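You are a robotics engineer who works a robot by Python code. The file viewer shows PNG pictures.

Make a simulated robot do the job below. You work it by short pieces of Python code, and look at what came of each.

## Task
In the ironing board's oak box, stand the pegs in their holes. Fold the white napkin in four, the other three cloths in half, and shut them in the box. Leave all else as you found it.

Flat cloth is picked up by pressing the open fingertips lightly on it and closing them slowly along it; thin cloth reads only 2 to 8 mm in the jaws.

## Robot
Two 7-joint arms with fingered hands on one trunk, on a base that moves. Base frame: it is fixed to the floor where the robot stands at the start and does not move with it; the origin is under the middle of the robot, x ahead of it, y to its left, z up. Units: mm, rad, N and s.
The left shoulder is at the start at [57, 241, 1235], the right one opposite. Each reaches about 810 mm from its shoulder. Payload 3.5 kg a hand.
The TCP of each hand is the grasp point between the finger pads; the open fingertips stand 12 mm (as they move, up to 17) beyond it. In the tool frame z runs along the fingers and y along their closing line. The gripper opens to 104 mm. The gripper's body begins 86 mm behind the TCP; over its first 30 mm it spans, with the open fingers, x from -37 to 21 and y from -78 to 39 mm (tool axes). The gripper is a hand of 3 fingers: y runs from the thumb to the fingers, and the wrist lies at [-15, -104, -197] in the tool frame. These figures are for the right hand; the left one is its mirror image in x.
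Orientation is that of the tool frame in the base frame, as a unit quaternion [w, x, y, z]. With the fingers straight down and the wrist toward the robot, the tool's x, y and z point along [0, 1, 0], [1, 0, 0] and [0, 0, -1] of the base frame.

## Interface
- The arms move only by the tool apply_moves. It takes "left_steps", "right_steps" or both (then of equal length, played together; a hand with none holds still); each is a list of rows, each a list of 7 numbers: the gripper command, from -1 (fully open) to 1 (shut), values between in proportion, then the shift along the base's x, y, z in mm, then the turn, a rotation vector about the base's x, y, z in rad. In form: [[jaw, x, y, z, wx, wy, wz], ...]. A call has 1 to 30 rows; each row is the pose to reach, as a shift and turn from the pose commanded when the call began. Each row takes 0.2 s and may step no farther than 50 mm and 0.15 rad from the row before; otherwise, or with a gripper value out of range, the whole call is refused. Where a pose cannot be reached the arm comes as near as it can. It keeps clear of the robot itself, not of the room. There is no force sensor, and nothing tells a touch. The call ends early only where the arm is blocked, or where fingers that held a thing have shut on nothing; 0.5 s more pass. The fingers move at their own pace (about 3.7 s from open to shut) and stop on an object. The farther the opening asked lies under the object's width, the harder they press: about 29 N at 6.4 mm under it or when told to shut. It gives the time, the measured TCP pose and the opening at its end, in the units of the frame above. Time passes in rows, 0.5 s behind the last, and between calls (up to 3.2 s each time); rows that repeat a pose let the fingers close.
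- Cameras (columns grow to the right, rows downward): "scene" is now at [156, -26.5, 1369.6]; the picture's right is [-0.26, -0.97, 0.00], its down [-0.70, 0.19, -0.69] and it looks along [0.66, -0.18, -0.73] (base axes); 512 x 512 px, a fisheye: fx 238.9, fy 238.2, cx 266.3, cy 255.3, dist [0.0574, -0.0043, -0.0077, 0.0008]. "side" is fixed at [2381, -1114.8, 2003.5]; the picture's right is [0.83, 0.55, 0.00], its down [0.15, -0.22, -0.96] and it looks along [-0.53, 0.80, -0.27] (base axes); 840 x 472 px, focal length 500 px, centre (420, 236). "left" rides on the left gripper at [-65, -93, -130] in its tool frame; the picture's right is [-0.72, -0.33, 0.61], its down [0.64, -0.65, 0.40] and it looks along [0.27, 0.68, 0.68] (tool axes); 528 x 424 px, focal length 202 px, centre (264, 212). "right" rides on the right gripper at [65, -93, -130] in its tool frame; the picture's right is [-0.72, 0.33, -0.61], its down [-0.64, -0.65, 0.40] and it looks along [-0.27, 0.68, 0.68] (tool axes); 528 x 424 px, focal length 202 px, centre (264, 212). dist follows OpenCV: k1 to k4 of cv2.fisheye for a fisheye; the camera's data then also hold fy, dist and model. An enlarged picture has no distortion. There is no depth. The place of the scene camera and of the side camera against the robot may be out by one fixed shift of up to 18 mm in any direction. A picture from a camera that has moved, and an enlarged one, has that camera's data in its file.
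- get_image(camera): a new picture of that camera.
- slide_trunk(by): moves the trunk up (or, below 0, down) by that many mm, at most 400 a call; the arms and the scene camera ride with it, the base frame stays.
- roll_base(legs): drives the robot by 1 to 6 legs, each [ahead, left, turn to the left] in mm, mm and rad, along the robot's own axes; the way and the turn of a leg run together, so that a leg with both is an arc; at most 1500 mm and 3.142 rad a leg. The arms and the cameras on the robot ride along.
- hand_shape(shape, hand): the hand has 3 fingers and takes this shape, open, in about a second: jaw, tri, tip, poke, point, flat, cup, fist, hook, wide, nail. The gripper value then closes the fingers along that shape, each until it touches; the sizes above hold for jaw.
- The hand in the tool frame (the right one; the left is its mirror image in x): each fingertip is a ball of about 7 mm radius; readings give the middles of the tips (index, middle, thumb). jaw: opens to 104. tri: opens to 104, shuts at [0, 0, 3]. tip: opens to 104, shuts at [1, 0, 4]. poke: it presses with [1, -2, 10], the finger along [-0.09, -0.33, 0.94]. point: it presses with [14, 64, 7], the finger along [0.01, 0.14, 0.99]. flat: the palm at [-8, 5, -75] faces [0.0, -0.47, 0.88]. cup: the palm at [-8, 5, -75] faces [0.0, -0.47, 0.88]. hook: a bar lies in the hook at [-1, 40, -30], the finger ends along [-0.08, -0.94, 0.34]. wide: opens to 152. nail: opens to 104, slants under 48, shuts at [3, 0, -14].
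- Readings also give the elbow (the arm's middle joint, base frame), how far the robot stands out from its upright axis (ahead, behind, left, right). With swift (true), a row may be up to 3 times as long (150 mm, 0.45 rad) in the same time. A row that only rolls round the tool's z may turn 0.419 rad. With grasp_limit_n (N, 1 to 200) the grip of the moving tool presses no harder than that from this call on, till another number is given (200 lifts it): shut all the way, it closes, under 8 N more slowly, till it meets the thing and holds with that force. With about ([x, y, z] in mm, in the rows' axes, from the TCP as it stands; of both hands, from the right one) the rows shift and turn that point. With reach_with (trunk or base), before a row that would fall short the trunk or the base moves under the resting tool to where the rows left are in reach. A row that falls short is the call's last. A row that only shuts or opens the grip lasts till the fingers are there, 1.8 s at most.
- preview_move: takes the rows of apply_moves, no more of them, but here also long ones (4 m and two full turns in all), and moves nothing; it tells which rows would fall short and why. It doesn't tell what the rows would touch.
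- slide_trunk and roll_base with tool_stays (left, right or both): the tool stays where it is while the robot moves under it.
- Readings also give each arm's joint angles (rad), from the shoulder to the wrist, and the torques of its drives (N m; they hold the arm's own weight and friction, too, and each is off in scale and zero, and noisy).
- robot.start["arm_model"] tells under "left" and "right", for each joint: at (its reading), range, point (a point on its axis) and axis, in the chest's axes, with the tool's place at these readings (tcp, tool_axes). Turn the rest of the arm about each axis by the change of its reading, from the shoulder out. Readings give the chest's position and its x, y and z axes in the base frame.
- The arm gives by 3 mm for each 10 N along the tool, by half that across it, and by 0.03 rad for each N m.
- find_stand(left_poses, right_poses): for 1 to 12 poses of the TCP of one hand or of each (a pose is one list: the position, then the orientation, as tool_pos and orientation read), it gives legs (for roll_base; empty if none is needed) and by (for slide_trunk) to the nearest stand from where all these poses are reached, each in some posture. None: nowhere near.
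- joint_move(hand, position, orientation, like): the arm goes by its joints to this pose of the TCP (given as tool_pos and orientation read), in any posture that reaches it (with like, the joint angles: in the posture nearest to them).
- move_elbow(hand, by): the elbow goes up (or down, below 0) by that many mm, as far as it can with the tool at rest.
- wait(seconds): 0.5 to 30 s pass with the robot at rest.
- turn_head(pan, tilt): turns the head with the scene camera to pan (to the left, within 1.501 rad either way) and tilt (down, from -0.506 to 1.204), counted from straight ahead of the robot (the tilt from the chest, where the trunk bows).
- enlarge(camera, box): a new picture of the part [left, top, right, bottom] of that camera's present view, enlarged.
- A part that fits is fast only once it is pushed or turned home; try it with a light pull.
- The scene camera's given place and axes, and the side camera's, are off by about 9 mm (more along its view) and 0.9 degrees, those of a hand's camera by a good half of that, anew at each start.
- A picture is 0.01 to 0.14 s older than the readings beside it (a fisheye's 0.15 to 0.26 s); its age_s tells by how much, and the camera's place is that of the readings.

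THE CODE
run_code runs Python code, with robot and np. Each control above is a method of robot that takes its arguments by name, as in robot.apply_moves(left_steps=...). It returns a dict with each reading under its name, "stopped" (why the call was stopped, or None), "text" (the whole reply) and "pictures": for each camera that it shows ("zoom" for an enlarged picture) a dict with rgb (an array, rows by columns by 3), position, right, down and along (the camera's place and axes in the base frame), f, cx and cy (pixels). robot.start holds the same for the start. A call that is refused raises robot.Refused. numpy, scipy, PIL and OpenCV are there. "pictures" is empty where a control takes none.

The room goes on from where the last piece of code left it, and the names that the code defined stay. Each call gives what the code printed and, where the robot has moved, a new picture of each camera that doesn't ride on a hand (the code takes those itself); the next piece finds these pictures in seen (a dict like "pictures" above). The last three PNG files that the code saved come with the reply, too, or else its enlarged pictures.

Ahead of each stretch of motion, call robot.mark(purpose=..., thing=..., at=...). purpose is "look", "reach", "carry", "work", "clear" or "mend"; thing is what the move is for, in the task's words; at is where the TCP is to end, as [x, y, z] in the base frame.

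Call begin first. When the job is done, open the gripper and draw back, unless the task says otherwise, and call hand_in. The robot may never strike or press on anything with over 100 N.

Request:
begin()

```text
The code runs in /workdir/runs/start0.
time: 0.0
left_tool_pos: [467.3, 28.3, 1180.8]
left_orientation: [0.0, 0.707, 0.707, 0.001]
left_grip_width: 103.7
left_shape: jaw
left_fingertips: [[-6.4, 58.0, 2.7], [11.3, 59.7, 3.4], [0.4, -59.4, 2.0]]
left_joint angles: [1.958, 0.346, -1.398, 1.873, 1.255, -1.712, 1.473]
left_joint torques: [13.06, 0.4, 5.93, -1.09, -0.62, 0.1, -0.07]
left_elbow: [338.0, 316.0, 1322.0]
right_tool_pos: [425.2, -407.9, 1204.2]
right_orientation: [0.0, 0.707, 0.707, 0.0]
right_grip_width: 103.5
right_shape: jaw
right_fingertips: [[5.6, 58.0, 3.3], [-10.8, 58.3, 3.6], [-0.1, -58.8, 1.8]]
right_joint angles: [0.284, 1.904, 0.173, 2.004, 1.726, -1.168, 0.508]
right_joint torques: [4.8, 8.83, 4.88, -3.68, 0.0, 0.46, 0.15]
right_elbow: [67.0, -524.0, 1342.0]
trunk travel left (down, up): [-331.0, 423.0]
robot x, y, heading: [-0.3, -0.3, 0.003]
stands out: [540.0, 240.0, 370.0, 600.0]
chest position: [37.5, 0.0, 1236.7]
chest axes: [[0.9946, 0.0, -0.104], [0.0, 1.0, 0.0], [0.104, 0.0, 0.9946]]
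head pan, tilt: [-0.265, 0.813]
at 0 s; pictures: scene, side
```

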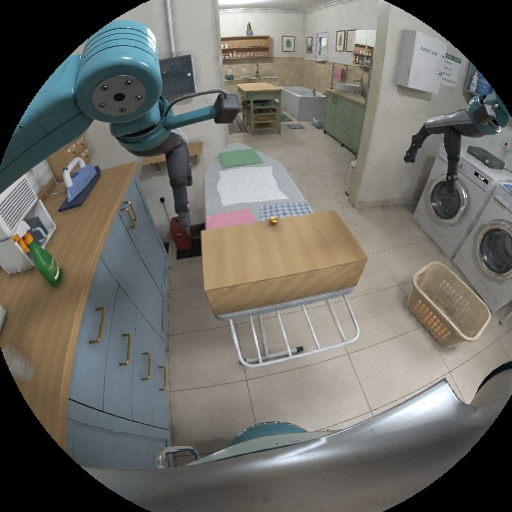

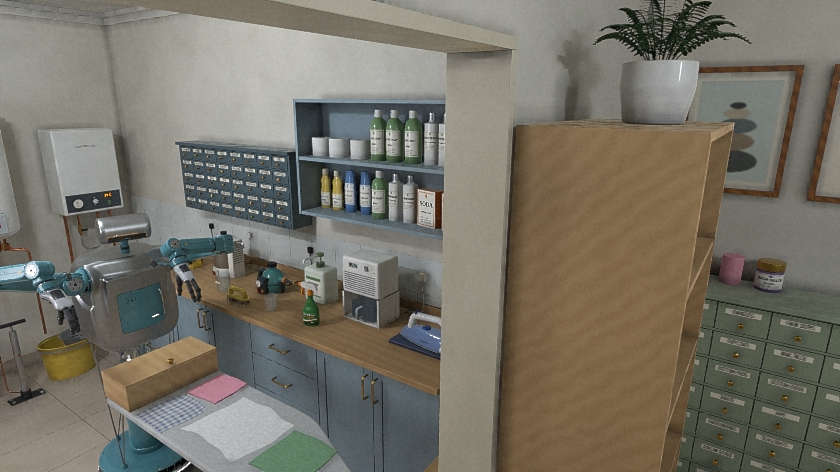

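```python
import pprint
for k,v in robot.start.items():
    if k not in('pictures','text'): print(k, v)
for k,p in robot.start['pictures'].items(): print(k,{a:b for a,b in p.items() if a!='rgb'})
from PIL import Image
def save(p,name,scale=1):
    im=Image.fromarray(np.asarray(p['rgb']).astype(np.uint8))
    if scale!=1: im=im.resize((int(im.width*scale),int(im.height*scale)),Image.LANCZOS)
    im.save(name)
z1=robot.enlarge(camera='scene',box=[180,130,380,330])
z2=robot.enlarge(camera='side',box=[90,320,360,472])
for z in (z1,z2):
    print({a:b for a,b in z['pictures']['zoom'].items() if a!='rgb'}, z['pictures']['zoom']['rgb'].shape)
```

```text
stopped None
time 0.0
left_tool_pos [467.3, 28.3, 1180.8]
left_orientation [0.0, 0.707, 0.707, 0.001]
left_grip_width 103.7
left_shape jaw
left_fingertips [[-6.4, 58.0, 2.7], [11.3, 59.7, 3.4], [0.4, -59.4, 2.0]]
left_joint angles [1.958, 0.346, -1.398, 1.873, 1.255, -1.712, 1.473]
left_joint torques [13.06, 0.4, 5.93, -1.09, -0.62, 0.1, -0.07]
left_elbow [338.0, 316.0, 1322.0]
right_tool_pos [425.2, -407.9, 1204.2]
right_orientation [0.0, 0.707, 0.707, 0.0]
right_grip_width 103.5
right_shape jaw
right_fingertips [[5.6, 58.0, 3.3], [-10.8, 58.3, 3.6], [-0.1, -58.8, 1.8]]
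right_joint angles [0.284, 1.904, 0.173, 2.004, 1.726, -1.168, 0.508]
right_joint torques [4.8, 8.83, 4.88, -3.68, 0.0, 0.46, 0.15]
right_elbow [67.0, -524.0, 1342.0]
trunk travel left (down, up) [-331.0, 423.0]
robot x, y, heading [-0.3, -0.3, 0.003]
stands out [540.0, 240.0, 370.0, 600.0]
chest position [37.5, 0.0, 1236.7]
chest axes [[0.9946, 0.0, -0.104], [0.0, 1.0, 0.0], [0.104, 0.0, 0.9946]]
head pan, tilt [-0.265, 0.813]
arm_model {'left': {'at': [1.95913, 0.34592, -1.39853, 1.87221, 1.25542, -1.71147, 1.47393], 'range': [[-1.15192, 2.96706], [-0.40143, 2.56563], [-2.56563, 2.56563], [0.03491, 2.51327], [-2.86234, 2.86234], [-2.00713, 2.00713], [-3.00197, 3.00197]], 'point': [[20.0, 173.5, 0.0], [20.0, 240.5, 0.0], [98.8, 271.2, 32.2], [289.6, 316.1, 115.6], [313.3, 229.7, 142.7], [308.6, 43.1, 174.2], [346.1, 43.2, 134.0]], 'axis': [[0.0, -1.0, 0.0], [-0.3786, 0.0, 0.9256], [-0.8707, -0.339, -0.3562], [0.4268, -0.1613, -0.8898], [0.0253, 0.9857, -0.1665], [-0.727, -0.0962, -0.6799], [-0.6829, -0.0014, 0.7305]], 'slides': [False, False, False, False, False, False, False], 'tcp': [433.3, 28.3, -10.9], 'tool_axes': [[-0.0005, 1.0, 0.0014], [0.9944, 0.0003, 0.1058], [0.1058, 0.0015, -0.9944]]}, 'right': {'at': [0.28484, 1.90503, 0.17261, 2.00364, 1.72648, -1.16728, 0.50754], 'range': [[-1.15192, 2.96706], [-0.40143, 2.56563], [-2.56563, 2.56563], [0.03491, 2.51327], [-2.86234, 2.86234], [-2.00713, 2.00713], [-3.00197, 3.00197]], 'point': [[20.0, -173.5, 0.0], [20.0, -240.5, 0.0], [11.7, -326.0, 28.5], [18.1, -523.8, 107.4], [102.7, -507.9, 144.0], [264.7, -423.2, 193.3], [302.1, -423.2, 153.1]], 'axis': [[0.0, -1.0, 0.0], [-0.9597, 0.0, -0.281], [-0.0922, -0.9447, 0.3148], [-0.4264, 0.3231, 0.8449], [0.8555, 0.4474, 0.2606], [0.3563, -0.8739, 0.3306], [0.6814, 0.001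, -0.7319]], 'slides': [False, False, False, False, False, False, False], 'tcp': [389.0, -407.9, 8.0], 'tool_axes': [[-0.0007, 1.0, 0.0006], [0.9946, 0.0007, 0.1037], [0.1037, 0.0007, -0.9946]]}}
scene {'position': array([ 156. ,  -26.5, 1369.6]), 'right': array([-0.2618, -0.9651,  0.    ]), 'down': array([-0.7009,  0.1902, -0.6874]), 'along': array([ 0.6634, -0.18  , -0.7263]), 'f': 238.9, 'cx': 266.3, 'cy': 255.3, 'fy': 238.2, 'dist': array([ 0.0574, -0.0043, -0.0077,  0.0008]), 'model': 'fisheye', 'age_s': 0.163}
right {'position': array([ 331.9, -343.5, 1334.8]), 'right': array([ 0.3262, -0.7201,  0.6123]), 'down': array([-0.6531, -0.64  , -0.4048]), 'along': array([ 0.6834, -0.2678, -0.6791]), 'f': 202.4, 'cx': 264.0, 'cy': 212.0, 'age_s': 0.042}
left {'position': array([ 373. ,  -36.9, 1310.9]), 'right': array([-0.3257, -0.7177, -0.6156]), 'down': array([-0.6514,  0.6422, -0.4041]), 'along': array([ 0.6853,  0.2694, -0.6766]), 'f': 202.4, 'cx': 264.0, 'cy': 212.0, 'age_s': 0.022}
side {'position': array([ 2381. , -1114.8,  2003.5]), 'right': array([0.8342, 0.5515, 0.    ]), 'down': array([ 0.1474, -0.223 , -0.9636]), 'along': array([-0.5315,  0.8038, -0.2673]), 'f': 499.9, 'cx': 420.0, 'cy': 236.0, 'age_s': 0.043}
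{'position': array([ 156. ,  -26.5, 1369.6]), 'right': array([-0.2618, -0.9651,  0.    ]), 'down': array([-0.7009,  0.1902, -0.6874]), 'along': array([ 0.6634, -0.18  , -0.7263]), 'f': 531.4, 'cx': 216.7, 'cy': 327.3, 'age_s': 0.163} (512, 512, 3)
{'position': array([ 2381. , -1114.8,  2003.5]), 'right': array([0.8342, 0.5515, 0.    ]), 'down': array([ 0.1474, -0.223 , -0.9636]), 'along': array([-0.5315,  0.8038, -0.2673]), 'f': 1552.2, 'cx': 1025.5, 'cy': -260.8, 'age_s': 0.043} (472, 840, 3)
at 0 s; pictures: 002_zoom.png, 003_zoom.png
```

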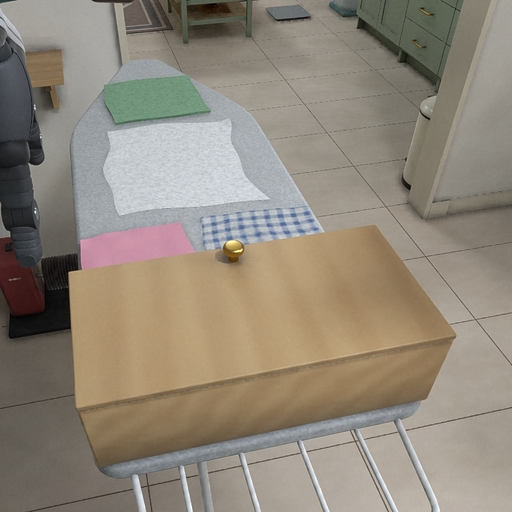

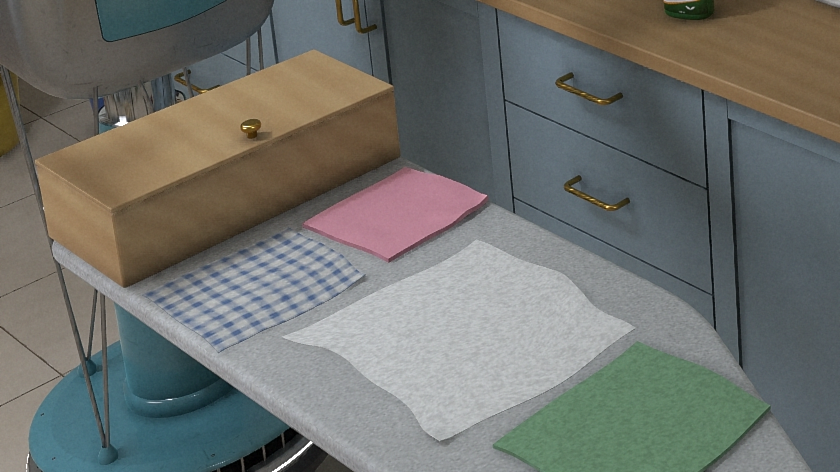

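```python
L=robot.get_image(camera='left')['pictures']['left']; R=robot.get_image(camera='right')['pictures']['right']
save(L,'L.png',2); save(R,'R.png',2)
z=robot.enlarge(camera='side',box=[90,325,230,415]); save(z['pictures']['zoom'],'Z.png')
```

```text
at 0 s; pictures: L.png, R.png, Z.png
```

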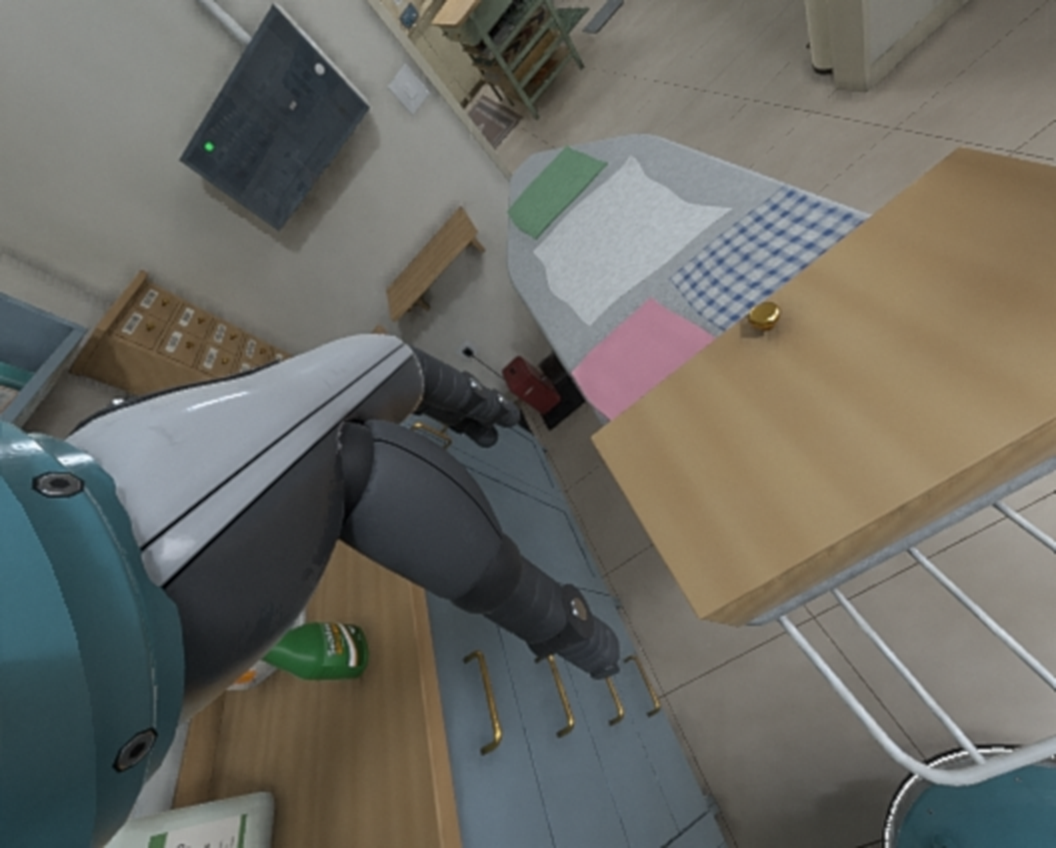

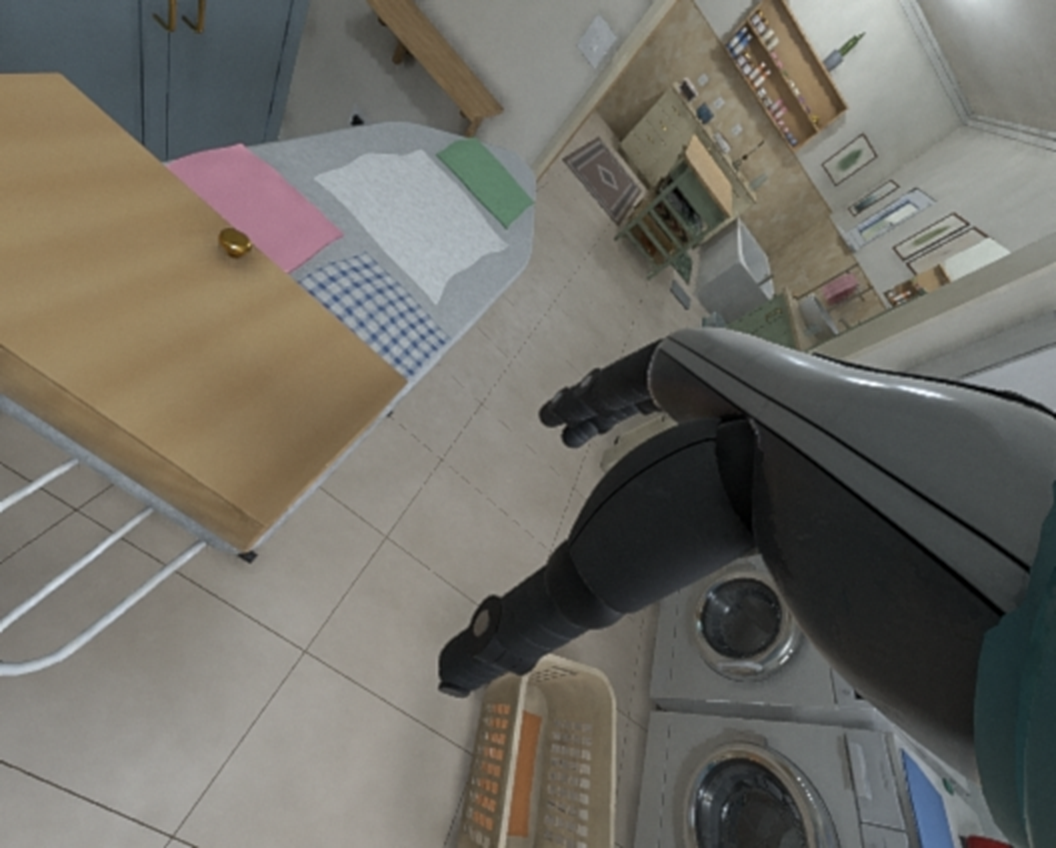

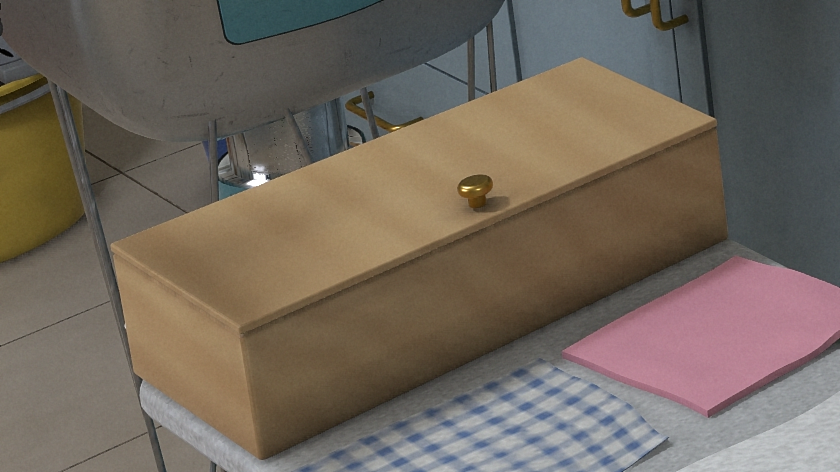

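```python
import cv2
from scipy.spatial.transform import Rotation as Rot
from scipy.optimize import least_squares
np.set_printoptions(precision=1,suppress=True,linewidth=160)
def ray(p,u,v):
    if p.get('model')=='fisheye':
        K=np.array([[p['f'],0,p['cx']],[0,p['fy'],p['cy']],[0,0,1.]])
        xy=cv2.fisheye.undistortPoints(np.array([[[u,v]]],float),K,np.array(p['dist'],float))[0,0]
    else: xy=np.array([(u-p['cx'])/p['f'],(v-p['cy'])/p['f']])
    d=xy[0]*np.array(p['right'])+xy[1]*np.array(p['down'])+np.array(p['along'])
    return np.array(p['position'],float),d/np.linalg.norm(d)
def proj(p,X):
    X=np.atleast_2d(np.array(X,float))-np.array(p['position'])
    c=np.stack([X@np.array(p['right']),X@np.array(p['down']),X@np.array(p['along'])],1)
    if p.get('model')=='fisheye':
        r=np.hypot(c[:,0],c[:,1]); th=np.arctan2(r,c[:,2]); k=p['dist']
        td=th*(1+k[0]*th**2+k[1]*th**4+k[2]*th**6+k[3]*th**8)
        return np.stack([p['f']*td*c[:,0]/r+p['cx'],p['fy']*td*c[:,1]/r+p['cy']],1)
    return np.stack([p['f']*c[:,0]/c[:,2]+p['cx'],p['f']*c[:,1]/c[:,2]+p['cy']],1)
def onz(p,u,v,z):
    o,d=ray(p,u,v); return o+d*(z-o[2])/d[2]
def tri(obs):
    A=np.zeros((3,3));b=np.zeros(3);rs=[]
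    for p,u,v in obs:
        o,d=ray(p,u,v);M=np.eye(3)-np.outer(d,d);A+=M;b+=M@o;rs.append((o,M))
    X=np.linalg.solve(A,b); return X,np.array([np.linalg.norm(M@(X-o)) for o,M in rs])
S0=z1['pictures']['zoom'];D0=z2['pictures']['zoom'];L0=L;R0=R
P0={'NL':[(S0,76,408),(D0,314,49),(L0,350,309)],
'NR':[(S0,456,336),(D0,35,160),(R0,134,262.5)],
'FL':[(S0,69,271),(D0,393,86),(L0,296,218.5),(R0,31,36.5)],
'FR':[(S0,377,225),(D0,113,209),(L0,479,74.5),(R0,203,190.5)],
'knob':[(S0,233,246),(D0,250,123),(L0,382.5,157),(R0,117,120)],
'w_nl':[(S0,118,215),(D0,476,240),(L0,294.5,162.5),(R0,157.5,89)],
'w_nr':[(S0,270,199),(D0,282,337),(L0,366,104.5),(R0,218.5,152)],
'w_fl':[(S0,107,129),(D0,635,327),(L0,267,125),(R0,211,75)],
'w_fr':[(S0,231,119),(D0,441,440),(L0,316,78),(R0,254,124)],
'p_fl':[(S0,81,239),(D0,488,196),(L0,286,187),(R0,121,72)],
'p_fr':[(S0,180,223),(D0,388,259),(L0,325,149),(R0,171,117.5)],
'g_nl':[(S0,115,123),(D0,638,342),(L0,268,119),(R0,218.5,77)],
'g_nr':[(S0,210,113),(D0,493,446),(L0,303.5,82),(R0,253,113)],
'g_fl':[(S0,104,85),(D0,770,407),(L0,254,106),(R0,235,68)],
'c_fl':[(S0,202,216),(D0,365,277),(L0,335,139),(R0,183,126)],
'c_fr':[(S0,307,206),(D0,219,351),(L0,392,92.5),(R0,224,171)],
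}
for k,o in P0.items(): print(k,*tri(o))
```

```text
NL [434.   20.6 995.4] [ 3.3 19.2 18.2]
NR [ 423.4 -345.9  990.4] [ 8.7 19.2 12.7]
FL [615.3  16.7 995.2] [ 5.4 18.2 16.9  4.7]
FR [ 612.  -345.3  985. ] [ 8.1 21.8 18.5  9.2]
knob [ 588.  -160.6 1009.9] [ 6.5 21.8 18.1  5.2]
w_nl [867.7 -53.2 886.5] [ 7.4 19.3 19.8  5.5]
w_nr [ 849.9 -297.1  883.2] [ 8.3 20.8 19.9  8. ]
w_fl [1160.5  -68.1  884.5] [11.9 14.3 17.9  6.3]
w_fr [1139.3 -310.2  884.3] [12.7 13.6 20.   6. ]
p_fl [806.3  10.3 895.1] [10.5 17.6 19.8  5.9]
p_fr [ 817.4 -140.5  888.1] [ 8.6 20.2 21.   6.2]
g_nl [1185.9  -87.   885.9] [11.2 13.8 17.9  6.1]
g_nr [1187.8 -279.5  883.3] [12.4 18.4 20.4 10.3]
g_fl [1377.2  -81.8  882.5] [17.7 13.7 17.1 13.8]
c_fl [ 825.5 -177.3  886.7] [ 9.3 20.3 19.5  7.5]
c_fr [ 814.  -348.9  880.7] [ 9.  21.7 20.4  9.4]
at 0 s; pictures: none, as the robot has not moved
```

```python
sc=robot.get_image(camera='scene')['pictures']['scene']; save(sc,'S.png',2)
za=robot.enlarge(camera='scene',box=[320,120,512,370])['pictures']['zoom']; save(za,'A.png',1.5)
zb=robot.enlarge(camera='side',box=[0,200,380,472])['pictures']['zoom']; save(zb,'B.png',1.3)
print(za['rgb'].shape,zb['rgb'].shape)
```

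```text
(512, 512, 3) (472, 840, 3)
at 0 s; pictures: S.png, A.png, B.png
```

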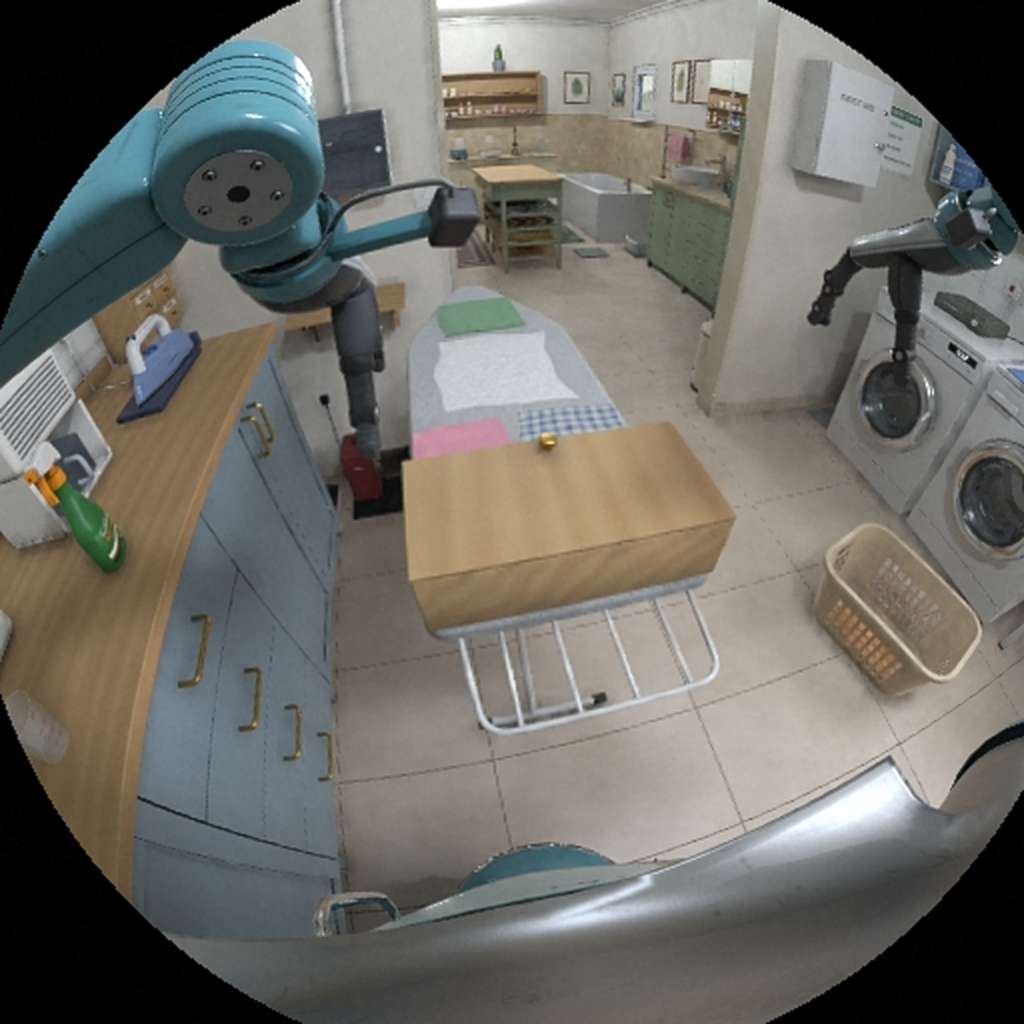

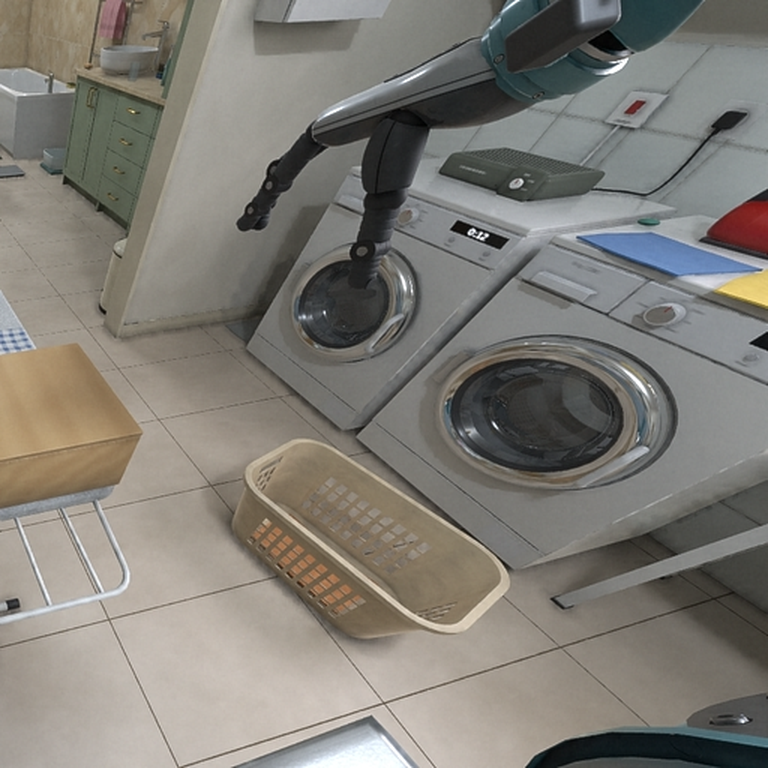

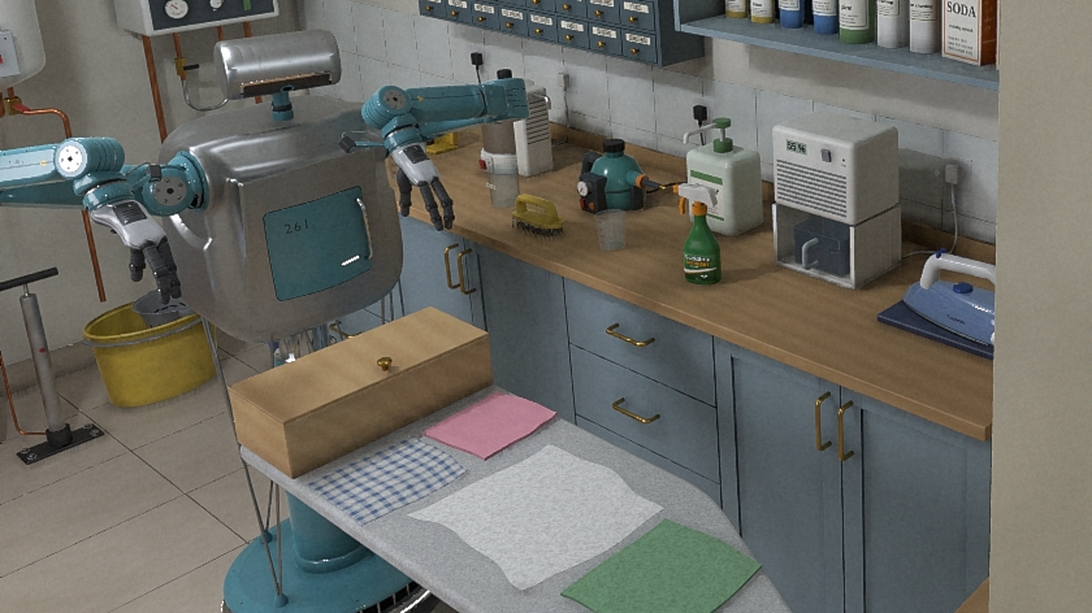

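```python
for n,(u,v,z) in dict(b_bot1=(814,614,0),b_bot2=(888,694,0),b_rim1=(826,556,300),b_rim2=(940,682,300),b_rim3=(868,525,300),b_rim4=(980,628,300),pillar=(710,415,0),wash1=(828,435,0),wash2=(900,514,0),wash3=(986,622,0),foot1=(484,722,0),foot2=(604,697,0),rack1=(490,733,870),rack2=(716,675,870),cab1=(338,640,0),cab2=(340,520,0),counter=(150,700,900),tip=(470,287,885),base=(530,843,250)).items():
    print(n,onz(sc,u/2,v/2,z))
print(tri([(sc,826/2,556/2),(R0,548/2,657/2)]))
# top-down map
def topdown(p,z,x0,x1,y0,y1,s):
    xs=np.arange(x1,x0,-1/s); ys=np.arange(y1,y0,-1/s)
    Y,X=np.meshgrid(ys,xs); P=np.stack([X.ravel(),Y.ravel(),np.full(X.size,z)],1)
    uv=proj(p,P).reshape(X.shape+(2,)).astype(np.float32)
    ok=((P-np.array(p['position']))@np.array(p['along'])>0).reshape(X.shape)
    im=cv2.remap(np.asarray(p['rgb']).astype(np.uint8),uv[...,0]-0.5,uv[...,1]-0.5,cv2.INTER_CUBIC); im[~ok]=0
    return im
def grid(im,x0,x1,y0,y1,s,step):
    im=im.copy()
    for x in range(int(np.ceil(x0/step)*step),int(x1),step):
        r=int((x1-x)*s); ov=im.copy(); cv2.line(ov,(0,r),(im.shape[1],r),(255,0,0),1); im=cv2.addWeighted(ov,.35,im,.65,0); cv2.putText(im,str(x),(2,r-2),0,.4,(255,255,0),1)
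    for y in range(int(np.ceil(y0/step)*step),int(y1),step):
        c=int((y1-y)*s); ov=im.copy(); cv2.line(ov,(c,0),(c,im.shape[0]),(255,0,0),1); im=cv2.addWeighted(ov,.35,im,.65,0); cv2.putText(im,str(y),(c+2,12),0,.4,(255,255,0),1)
    return im
a=(-300,2600,-2000,700,0.33)
Image.fromarray(grid(topdown(sc,0,*a),*a,250)).save('T.png')
```

```text
b_bot1 [  644.2 -1210.7     0. ]
b_bot2 [  260.2 -1306.1     0. ]
b_rim1 [  701.6 -1129.5   300. ]
b_rim2 [  184.9 -1228.6   300. ]
b_rim3 [  761.6 -1396.9   300. ]
b_rim4 [  251.2 -1546.4   300. ]
pillar [ 1827.2 -1433.9     0. ]
wash1 [ 1532.8 -2044.5     0. ]
wash2 [  932.2 -2031.7     0. ]
wash3 [  283.8 -2036.3     0. ]
foot1 [627.6  -8.5   0. ]
foot2 [ 609.2 -370.4    0. ]
rack1 [314.5 -23.4 870. ]
rack2 [ 305.2 -285.5  870. ]
cab1 [1004.   412.1    0. ]
cab2 [1560.6  401.6    0. ]
counter [404.7 375.3 900. ]
tip [1495.7 -204.9  885. ]
base [241.  -43.8 250. ]
(array([  716.6, -1151. ,   277.3]), array([3.9, 3.9]))
at 0 s; pictures: T.png
```

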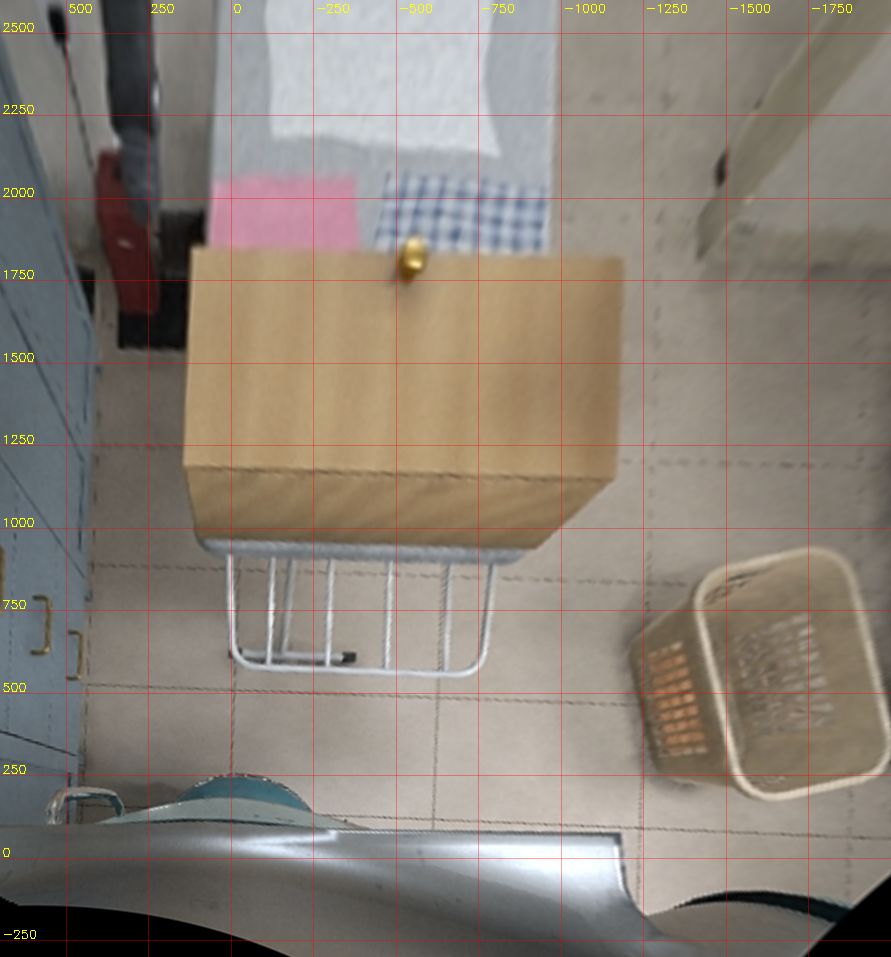

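```python
AM=robot.start['arm_model']
def fk_chest(h,q):
    m=AM[h]; T=np.eye(4); pts=[]
    for i in range(7):
        p=np.array(m['point'][i]); a=np.array(m['axis'][i]); a=a/np.linalg.norm(a)
        pts.append(T[:3,:3]@p+T[:3,3])
        Rm=Rot.from_rotvec(a*(q[i]-m['at'][i])).as_matrix(); Ti=np.eye(4); Ti[:3,:3]=Rm; Ti[:3,3]=p-Rm@p; T=T@Ti
    return T[:3,:3]@np.array(m['tcp'])+T[:3,3], T[:3,:3]@np.array(m['tool_axes']).T, np.array(pts)
def q2R(q): return Rot.from_quat([q[1],q[2],q[3],q[0]]).as_matrix()
def R2q(M):
    x,y,z,w=Rot.from_matrix(M).as_quat(); return [float(w),float(x),float(y),float(z)]
def Rz(a): return Rot.from_rotvec([0,0,a]).as_matrix()
def Ry(a): return Rot.from_rotvec([0,a,0]).as_matrix()
def Rx(a): return Rot.from_rotvec([a,0,0]).as_matrix()
DOWN=np.array([[0,1,0],[1,0,0],[0,0,-1.]]).T
def down(yaw): return Rz(yaw)@DOWN   # yaw: direction of tool y (thumb->fingers)
st=robot.start
C=np.array(st['chest axes']).T
print(C@fk_chest('left',st['left_joint angles'])[0]+st['chest position'], C.T@fk_chest('left',st['left_joint angles'])[0]+st['chest position'])
for h in('left','right'):
    pts=np.array(AM[h]['point']); print(np.linalg.norm(np.diff(pts,axis=0),axis=1), np.linalg.norm(pts[3]-pts[1]),np.linalg.norm(pts[5]-pts[3]), np.array(AM[h]['tool_axes'])@(pts[5]-AM[h]['tcp']),np.array(AM[h]['tool_axes'])@(pts[6]-AM[h]['tcp']), np.array(AM[h]['tool_axes'])@np.array(AM[h]['axis'][6]))
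q=R2q(down(np.pi/2))
r=robot.find_stand(left_poses=[[588,-162,1010]+q,[520,-20,900]+q,[520,-300,900]+q,[720,0,890]+q],right_poses=[[900,-60,890]+q,[1140,-300,890]+q])
print(r)
```

```text
[ 467.1   28.3 1180.5] [ 469.5   28.3 1270.6]
[ 67.   90.5 213.   93.6 189.3  55. ] 302.92388482917625 279.86418134516606 [  15.1 -104.4 -197.2] [  15.1  -71.4 -153.3] [-0.  -0.6 -0.8]
[ 67.   90.5 213.1  93.5 189.3  54.9] 302.98062644334203 279.8405438816898 [ -15.1 -104.4 -197.2] [ -15.2  -71.4 -153.3] [0.  0.6 0.8]
{'stopped': None, 'text': 'legs: [[825.0, -525.0, 0.0], [0.0, 0.0, 1.571]]\nby: 100.0', 'legs': [[825.0, -525.0, 0.0], [0.0, 0.0, 1.571]], 'by': 100.0, 'pictures': {}}
at 0 s; pictures: scene, side
```

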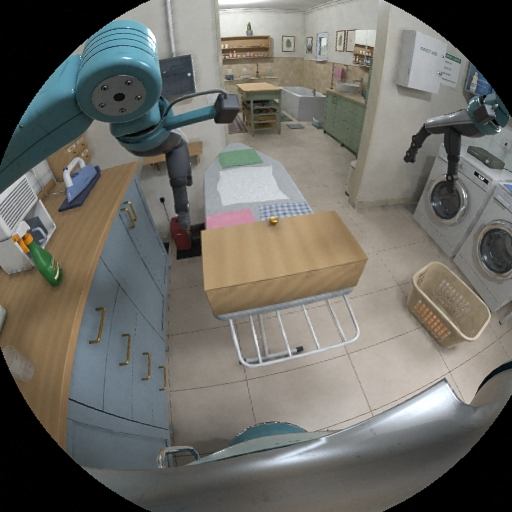

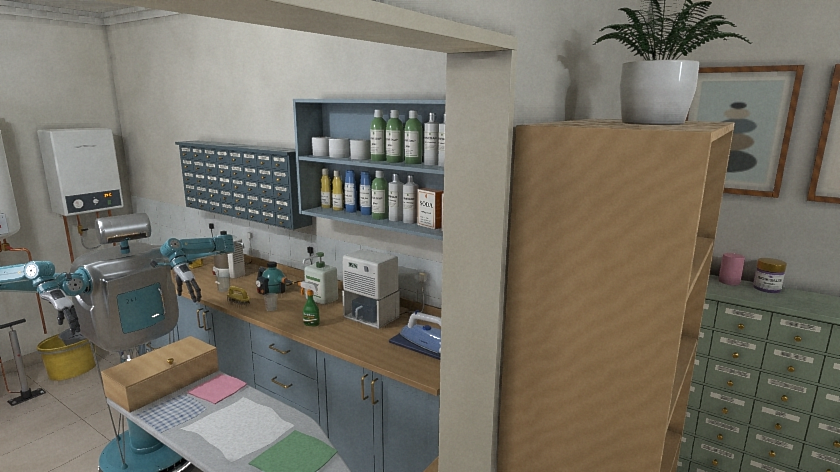

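```python
def chest_at(x,y,hd,dz=0):
    return np.array([x,y,0])+Rz(hd)@np.array([37.5,0,1236.7+dz]), Rz(hd)@Ry(0.104)
def ik(h,pos,M,chest,q0,w=0.002):
    cp,C=chest; p=C.T@(np.array(pos)-cp); Mt=C.T@M
    rng=np.array(AM[h]['range']); q0=np.clip(q0,rng[:,0]+1e-3,rng[:,1]-1e-3)
    def f(q):
        t,Rm,_=fk_chest(h,q); return np.r_[(t-p)/200,Rot.from_matrix(Rm@Mt.T).as_rotvec(),w*(q-q0)]
    s=least_squares(f,q0,bounds=(rng[:,0],rng[:,1]),max_nfev=40)
    e=f(s.x); pts=fk_chest(h,s.x)[2]
    return s.x,np.linalg.norm(e[:3])*200,np.linalg.norm(e[3:6]),(C@pts.T).T+cp
def margin(h,q):
    rng=np.array(AM[h]['range']); return np.minimum(q-rng[:,0],rng[:,1]-q)
np.set_printoptions(precision=2,suppress=True,linewidth=170)
hinge=np.array([428,-162,990.]); kn=np.array([588,-162,1004.])
for bx in(700,780):
    ch=chest_at(bx,-660,np.pi/2); q=np.array(st['left_joint angles'])
    print('bx',bx)
    for th in range(0,111,20):
        Rl=Ry(-np.radians(th)); q,e1,e2,pts=ik('left',hinge+Rl@(kn-hinge),Rl@down(np.pi/2),ch,q)
        print(th,q,round(e1,1),round(e2,2),pts[3].round(),margin('left',q).min().round(2))
```

```text
bx 700
0 [ 1.64  0.63 -1.64  2.03  0.86 -1.41  1.48] 0.0 0.0 [ 304. -343. 1223.] 0.49
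20 [ 1.62  0.9  -1.5   2.11  1.02 -1.12  1.44] 0.0 0.0 [ 242. -392. 1226.] 0.41
40 [ 1.57  1.15 -1.41  2.09  1.3  -0.77  1.29] 0.0 0.0 [ 196. -453. 1223.] 0.42
60 [ 1.36  1.33 -1.25  1.99  1.92 -0.49  0.78] 0.0 0.0 [ 173. -506. 1212.] 0.53
80 [ 0.84  1.37 -0.84  1.81  2.8  -0.54  0.02] 0.0 0.0 [ 168. -535. 1189.] 0.07
100 [ 0.31  1.11 -0.21  1.58  2.86 -0.82  0.  ] 0.0 0.0 [ 192. -546. 1103.] 0.0
bx 780
0 [ 1.63  0.89 -1.64  2.1   0.87 -1.3   1.32] 0.0 0.0 [ 323. -391. 1224.] 0.41
20 [ 1.64  1.13 -1.52  2.1   1.15 -0.99  1.21] 0.0 0.0 [ 279. -448. 1231.] 0.42
40 [ 1.58  1.33 -1.43  2.    1.62 -0.72  0.89] 0.0 0.0 [ 254. -502. 1229.] 0.52
60 [ 1.4   1.44 -1.32  1.81  2.36 -0.62  0.3 ] 0.0 0.0 [ 244. -536. 1224.] 0.5
80 [ 0.69  1.4  -0.65  1.57  2.86 -0.82 -0.06] 0.0 0.0 [ 245. -546. 1190.] 0.0
100 [ 0.41  1.12 -0.21  1.27  2.86 -1.11  0.02] 0.0 0.0 [ 270. -535. 1113.] 0.0
at 0 s; pictures: none, as the robot has not moved
```

```python
ST={}
def upd(r,show=True):
    global ST
    if 'left_tool_pos' in r: ST=r
    if show:
        print('t',r.get('time'),'stopped',r['stopped'],'base',r.get('robot x, y, heading'))
        for h in('left','right'):
            print(' ',h,r.get(h+'_tool_pos'),r.get(h+'_orientation'),'w',r.get(h+'_grip_width'),'q',r.get(h+'_joint angles'),'elb',r.get(h+'_elbow'))
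    return r
robot.mark(purpose='reach',thing='oak box lid',at=[672,-193,1181])
r=upd(robot.roll_base(legs=[[0,-230,0],[0,-785,1.568]]))
print(r['text'])
x,y,hd=r['robot x, y, heading']
if r['stopped'] is None and abs(x-500)<60 and abs(y+730)<60:
    d=Rz(-hd)@np.array([700-x,-660-y,0])
    r=upd(robot.roll_base(legs=[[float(d[0]),float(d[1]),float(np.pi/2-hd)]]))
    r=upd(robot.turn_head(pan=0.1,tilt=0.75))
```

```text
t 5.7 stopped None base [499.8, -734.5, 1.562]
  left [472.2, -265.1, 1180.8] [-0.001, 0.003, 1.0, 0.001] w 103.7 q [1.96, 0.346, -1.398, 1.873, 1.255, -1.712, 1.473] elb [184.0, -393.0, 1322.0]
  right [908.1, -309.6, 1204.5] [0.0, 0.003, 1.0, 0.0] w 103.7 q [0.284, 1.904, 0.173, 2.004, 1.726, -1.168, 0.508] elb [1023.0, -669.0, 1342.0]
time: 5.7
left_tool_pos: [472.2, -265.1, 1180.8]
left_orientation: [-0.001, 0.003, 1.0, 0.001]
left_grip_width: 103.7
left_shape: jaw
left_fingertips: [[-6.4, 58.0, 2.7], [11.3, 59.7, 3.4], [0.4, -59.4, 2.0]]
left_joint angles: [1.96, 0.346, -1.398, 1.873, 1.255, -1.712, 1.473]
left_joint torques: [13.07, 0.59, 5.93, -1.01, -0.64, 0.13, -0.06]
left_elbow: [184.0, -393.0, 1322.0]
right_tool_pos: [908.1, -309.6, 1204.5]
right_orientation: [0.0, 0.003, 1.0, 0.0]
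right_grip_width: 103.7
right_shape: jaw
right_fingertips: [[5.6, 58.0, 3.3], [-10.8, 58.3, 3.6], [-0.1, -58.8, 1.8]]
right_joint angles: [0.284, 1.904, 0.173, 2.004, 1.726, -1.168, 0.508]
right_joint torques: [4.85, 8.53, 4.75, -3.3, -0.03, 0.47, 0.21]
right_elbow: [1023.0, -669.0, 1342.0]
trunk travel left (down, up): [-331.0, 423.0]
robot x, y, heading: [499.8, -734.5, 1.562]
stands out: [540.0, 240.0, 370.0, 600.0]
chest position: [498.1, -695.0, 1236.7]
chest axes: [[0.0056, 0.9946, -0.104], [-1.0, 0.0056, -0.0005], [0.0001, 0.104, 0.9946]]
head pan, tilt: [-0.265, 0.813]
cut short: leg 2
t 7.9 stopped None base [701.1, -658.3, 1.57]
  left [669.2, -188.3, 1180.9] [-0.001, 0.0, 1.0, 0.001] w 103.7 q [1.958, 0.346, -1.398, 1.873, 1.255, -1.712, 1.473] elb [382.0, -318.0, 1322.0]
  right [1105.4, -230.8, 1204.4] [0.0, 0.0, 1.0, 0.0] w 103.7 q [0.284, 1.904, 0.173, 2.004, 1.726, -1.168, 0.508] elb [1221.0, -589.0, 1342.0]
t 9.1 stopped None base [701.4, -658.2, 1.57]
  left [669.9, -188.0, 1180.8] [-0.001, 0.0, 1.0, 0.001] w 103.7 q [1.96, 0.346, -1.398, 1.873, 1.255, -1.712, 1.473] elb [382.0, -317.0, 1322.0]
  right [1106.1, -230.5, 1204.2] [0.0, 0.0, 1.0, 0.0] w 103.7 q [0.284, 1.904, 0.173, 2.004, 1.726, -1.168, 0.508] elb [1222.0, -589.0, 1342.0]
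at 9 s; pictures: scene, side
```

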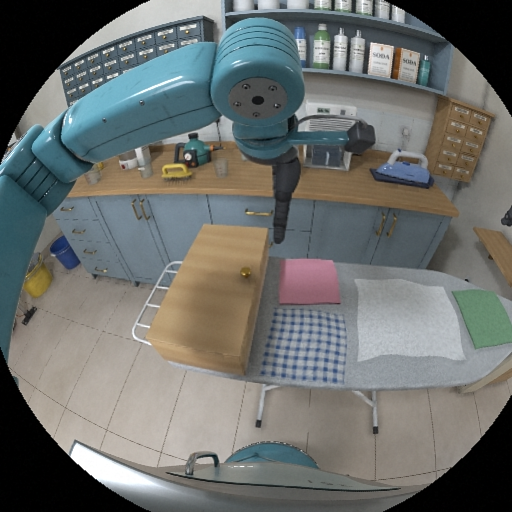

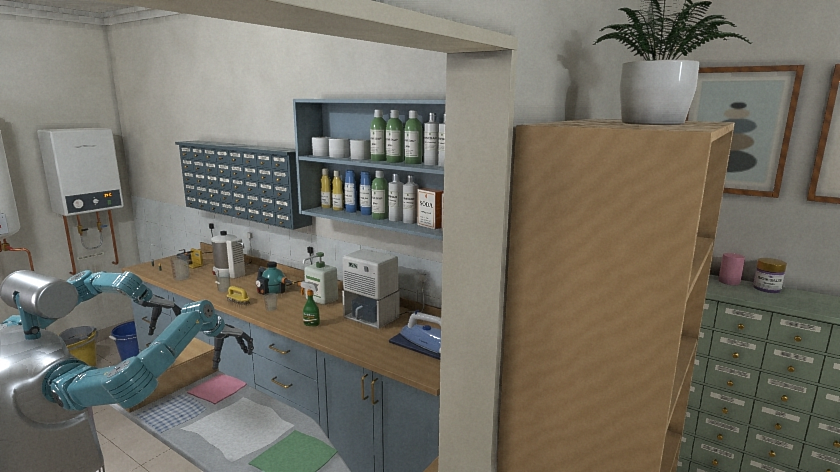

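```python
def cam(c): return robot.get_image(camera=c)['pictures'][c]
def zoom(c,box): return robot.enlarge(camera=c,box=[float(b) for b in box])['pictures']['zoom']
S1=zoom('scene',[140,205,330,395]); save(S1,'A.png',2)
S1b=zoom('scene',[255,220,475,440]); 
L1=cam('left');R1=cam('right'); save(L1,'L.png',2); save(R1,'R.png',2)
sc1=cam('scene'); print({a:b for a,b in sc1.items() if a!='rgb'})
ST1=ST
```

```text
{'position': array([ 687.4, -492.2, 1375.9]), 'right': array([0.99, 0.1 , 0.  ]), 'down': array([ 0.07, -0.68, -0.73]), 'along': array([-0.07,  0.73, -0.68]), 'f': 238.9, 'cx': 266.3, 'cy': 255.3, 'fy': 238.2, 'dist': array([ 0.06, -0.  , -0.01,  0.  ]), 'model': 'fisheye', 'age_s': 0.171}
at 9 s; pictures: A.png, L.png, R.png
```

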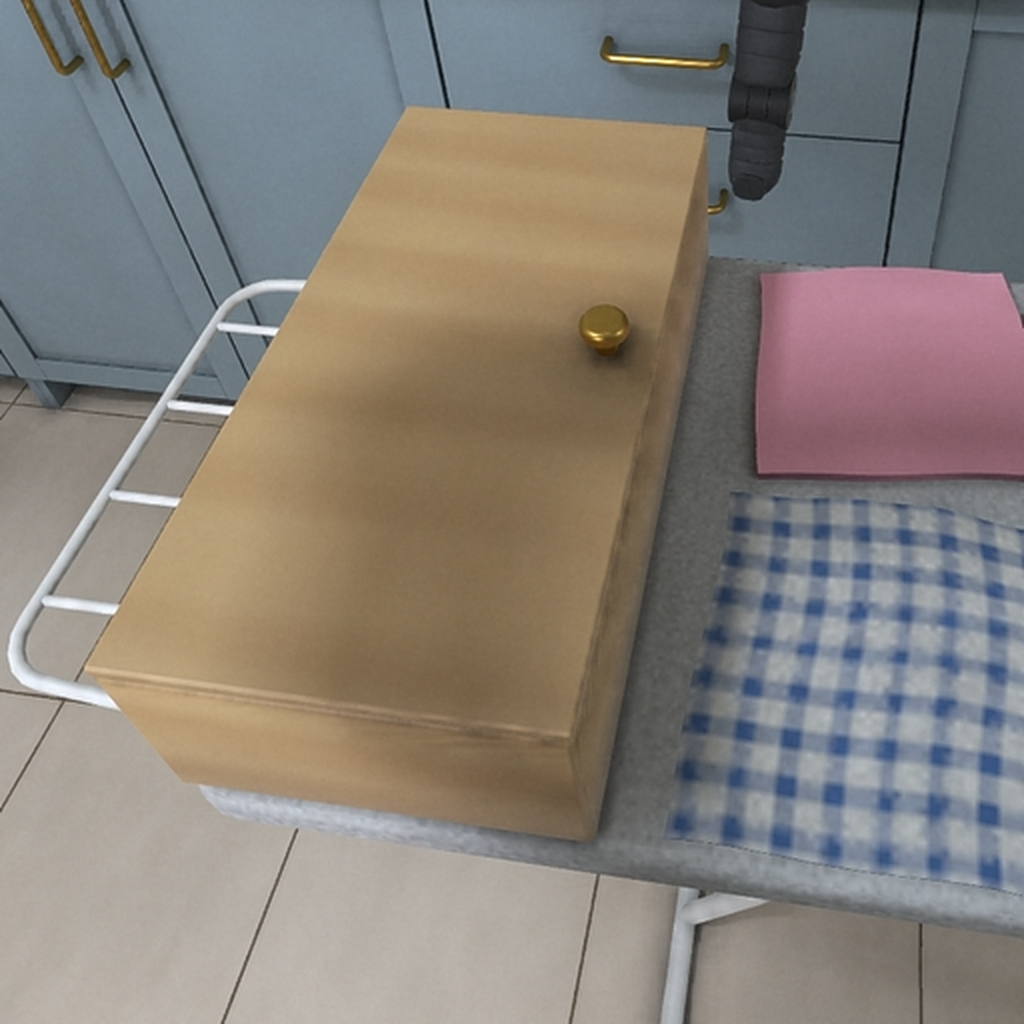

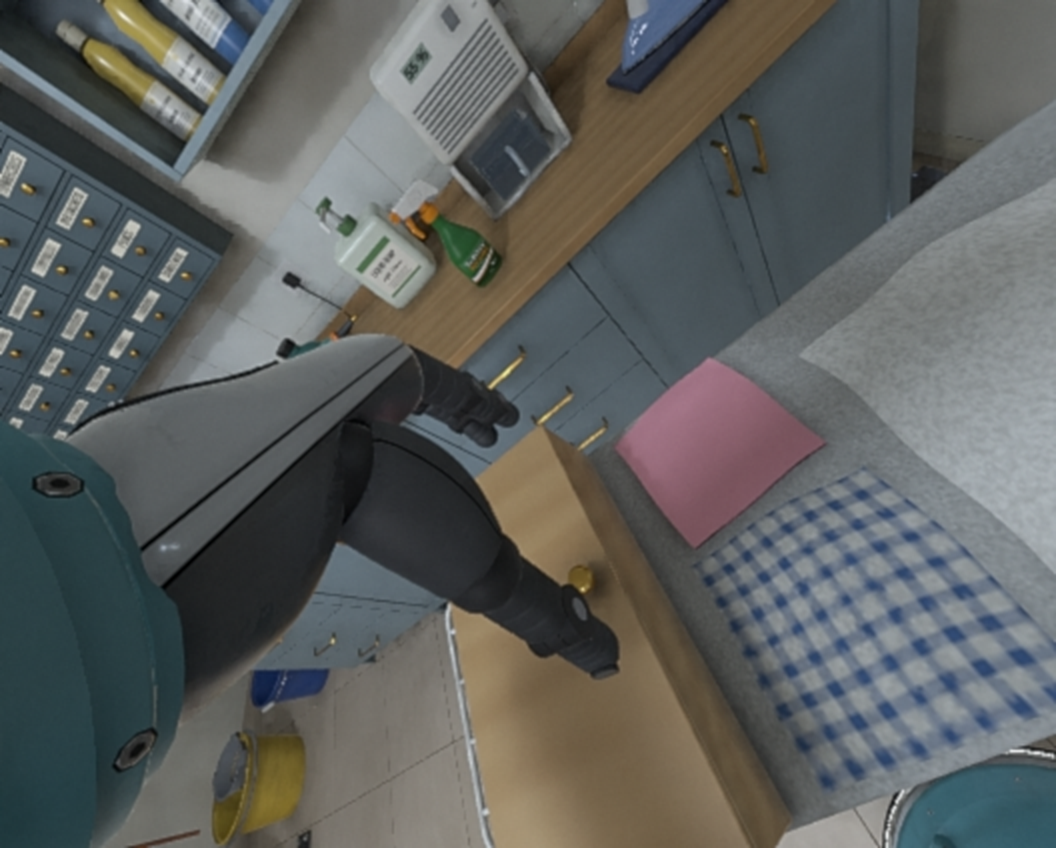

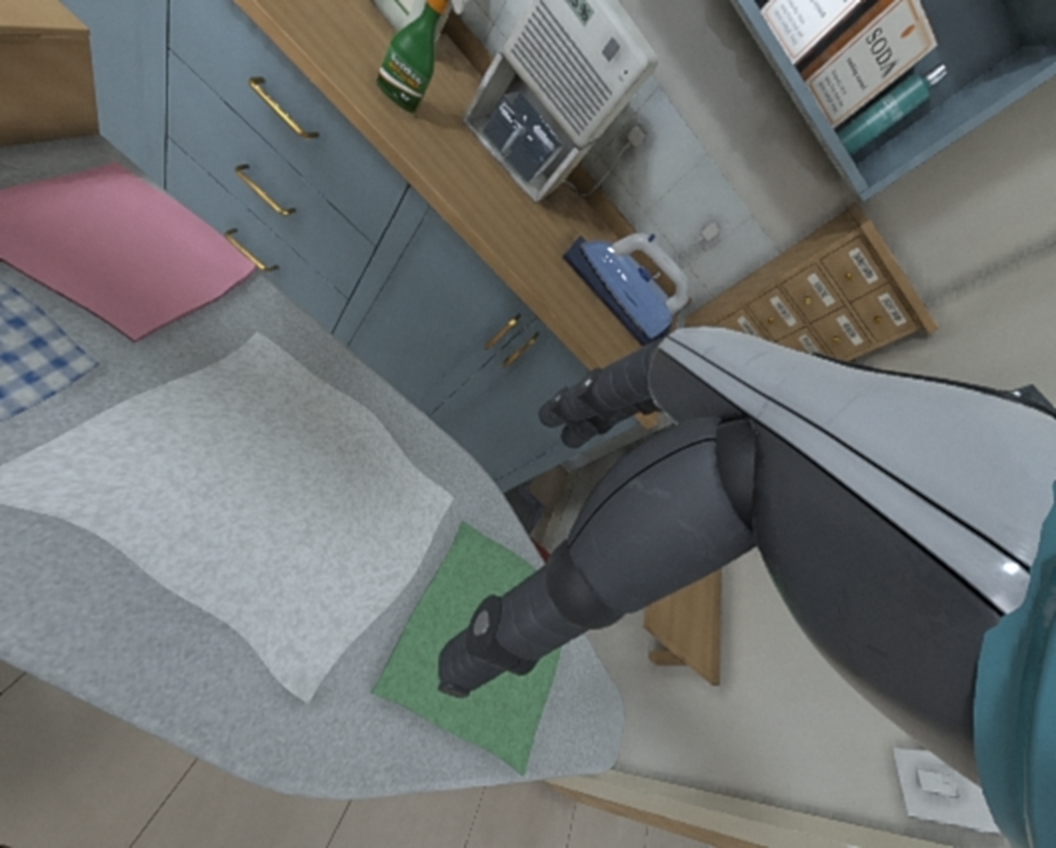

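```python
S1b=zoom('scene',[255,235,415,395]); save(S1b,'A.png',2)
S1c=zoom('scene',[345,245,512,412]); save(S1c,'B.png',2)
```

```text
at 9 s; pictures: A.png, B.png
```

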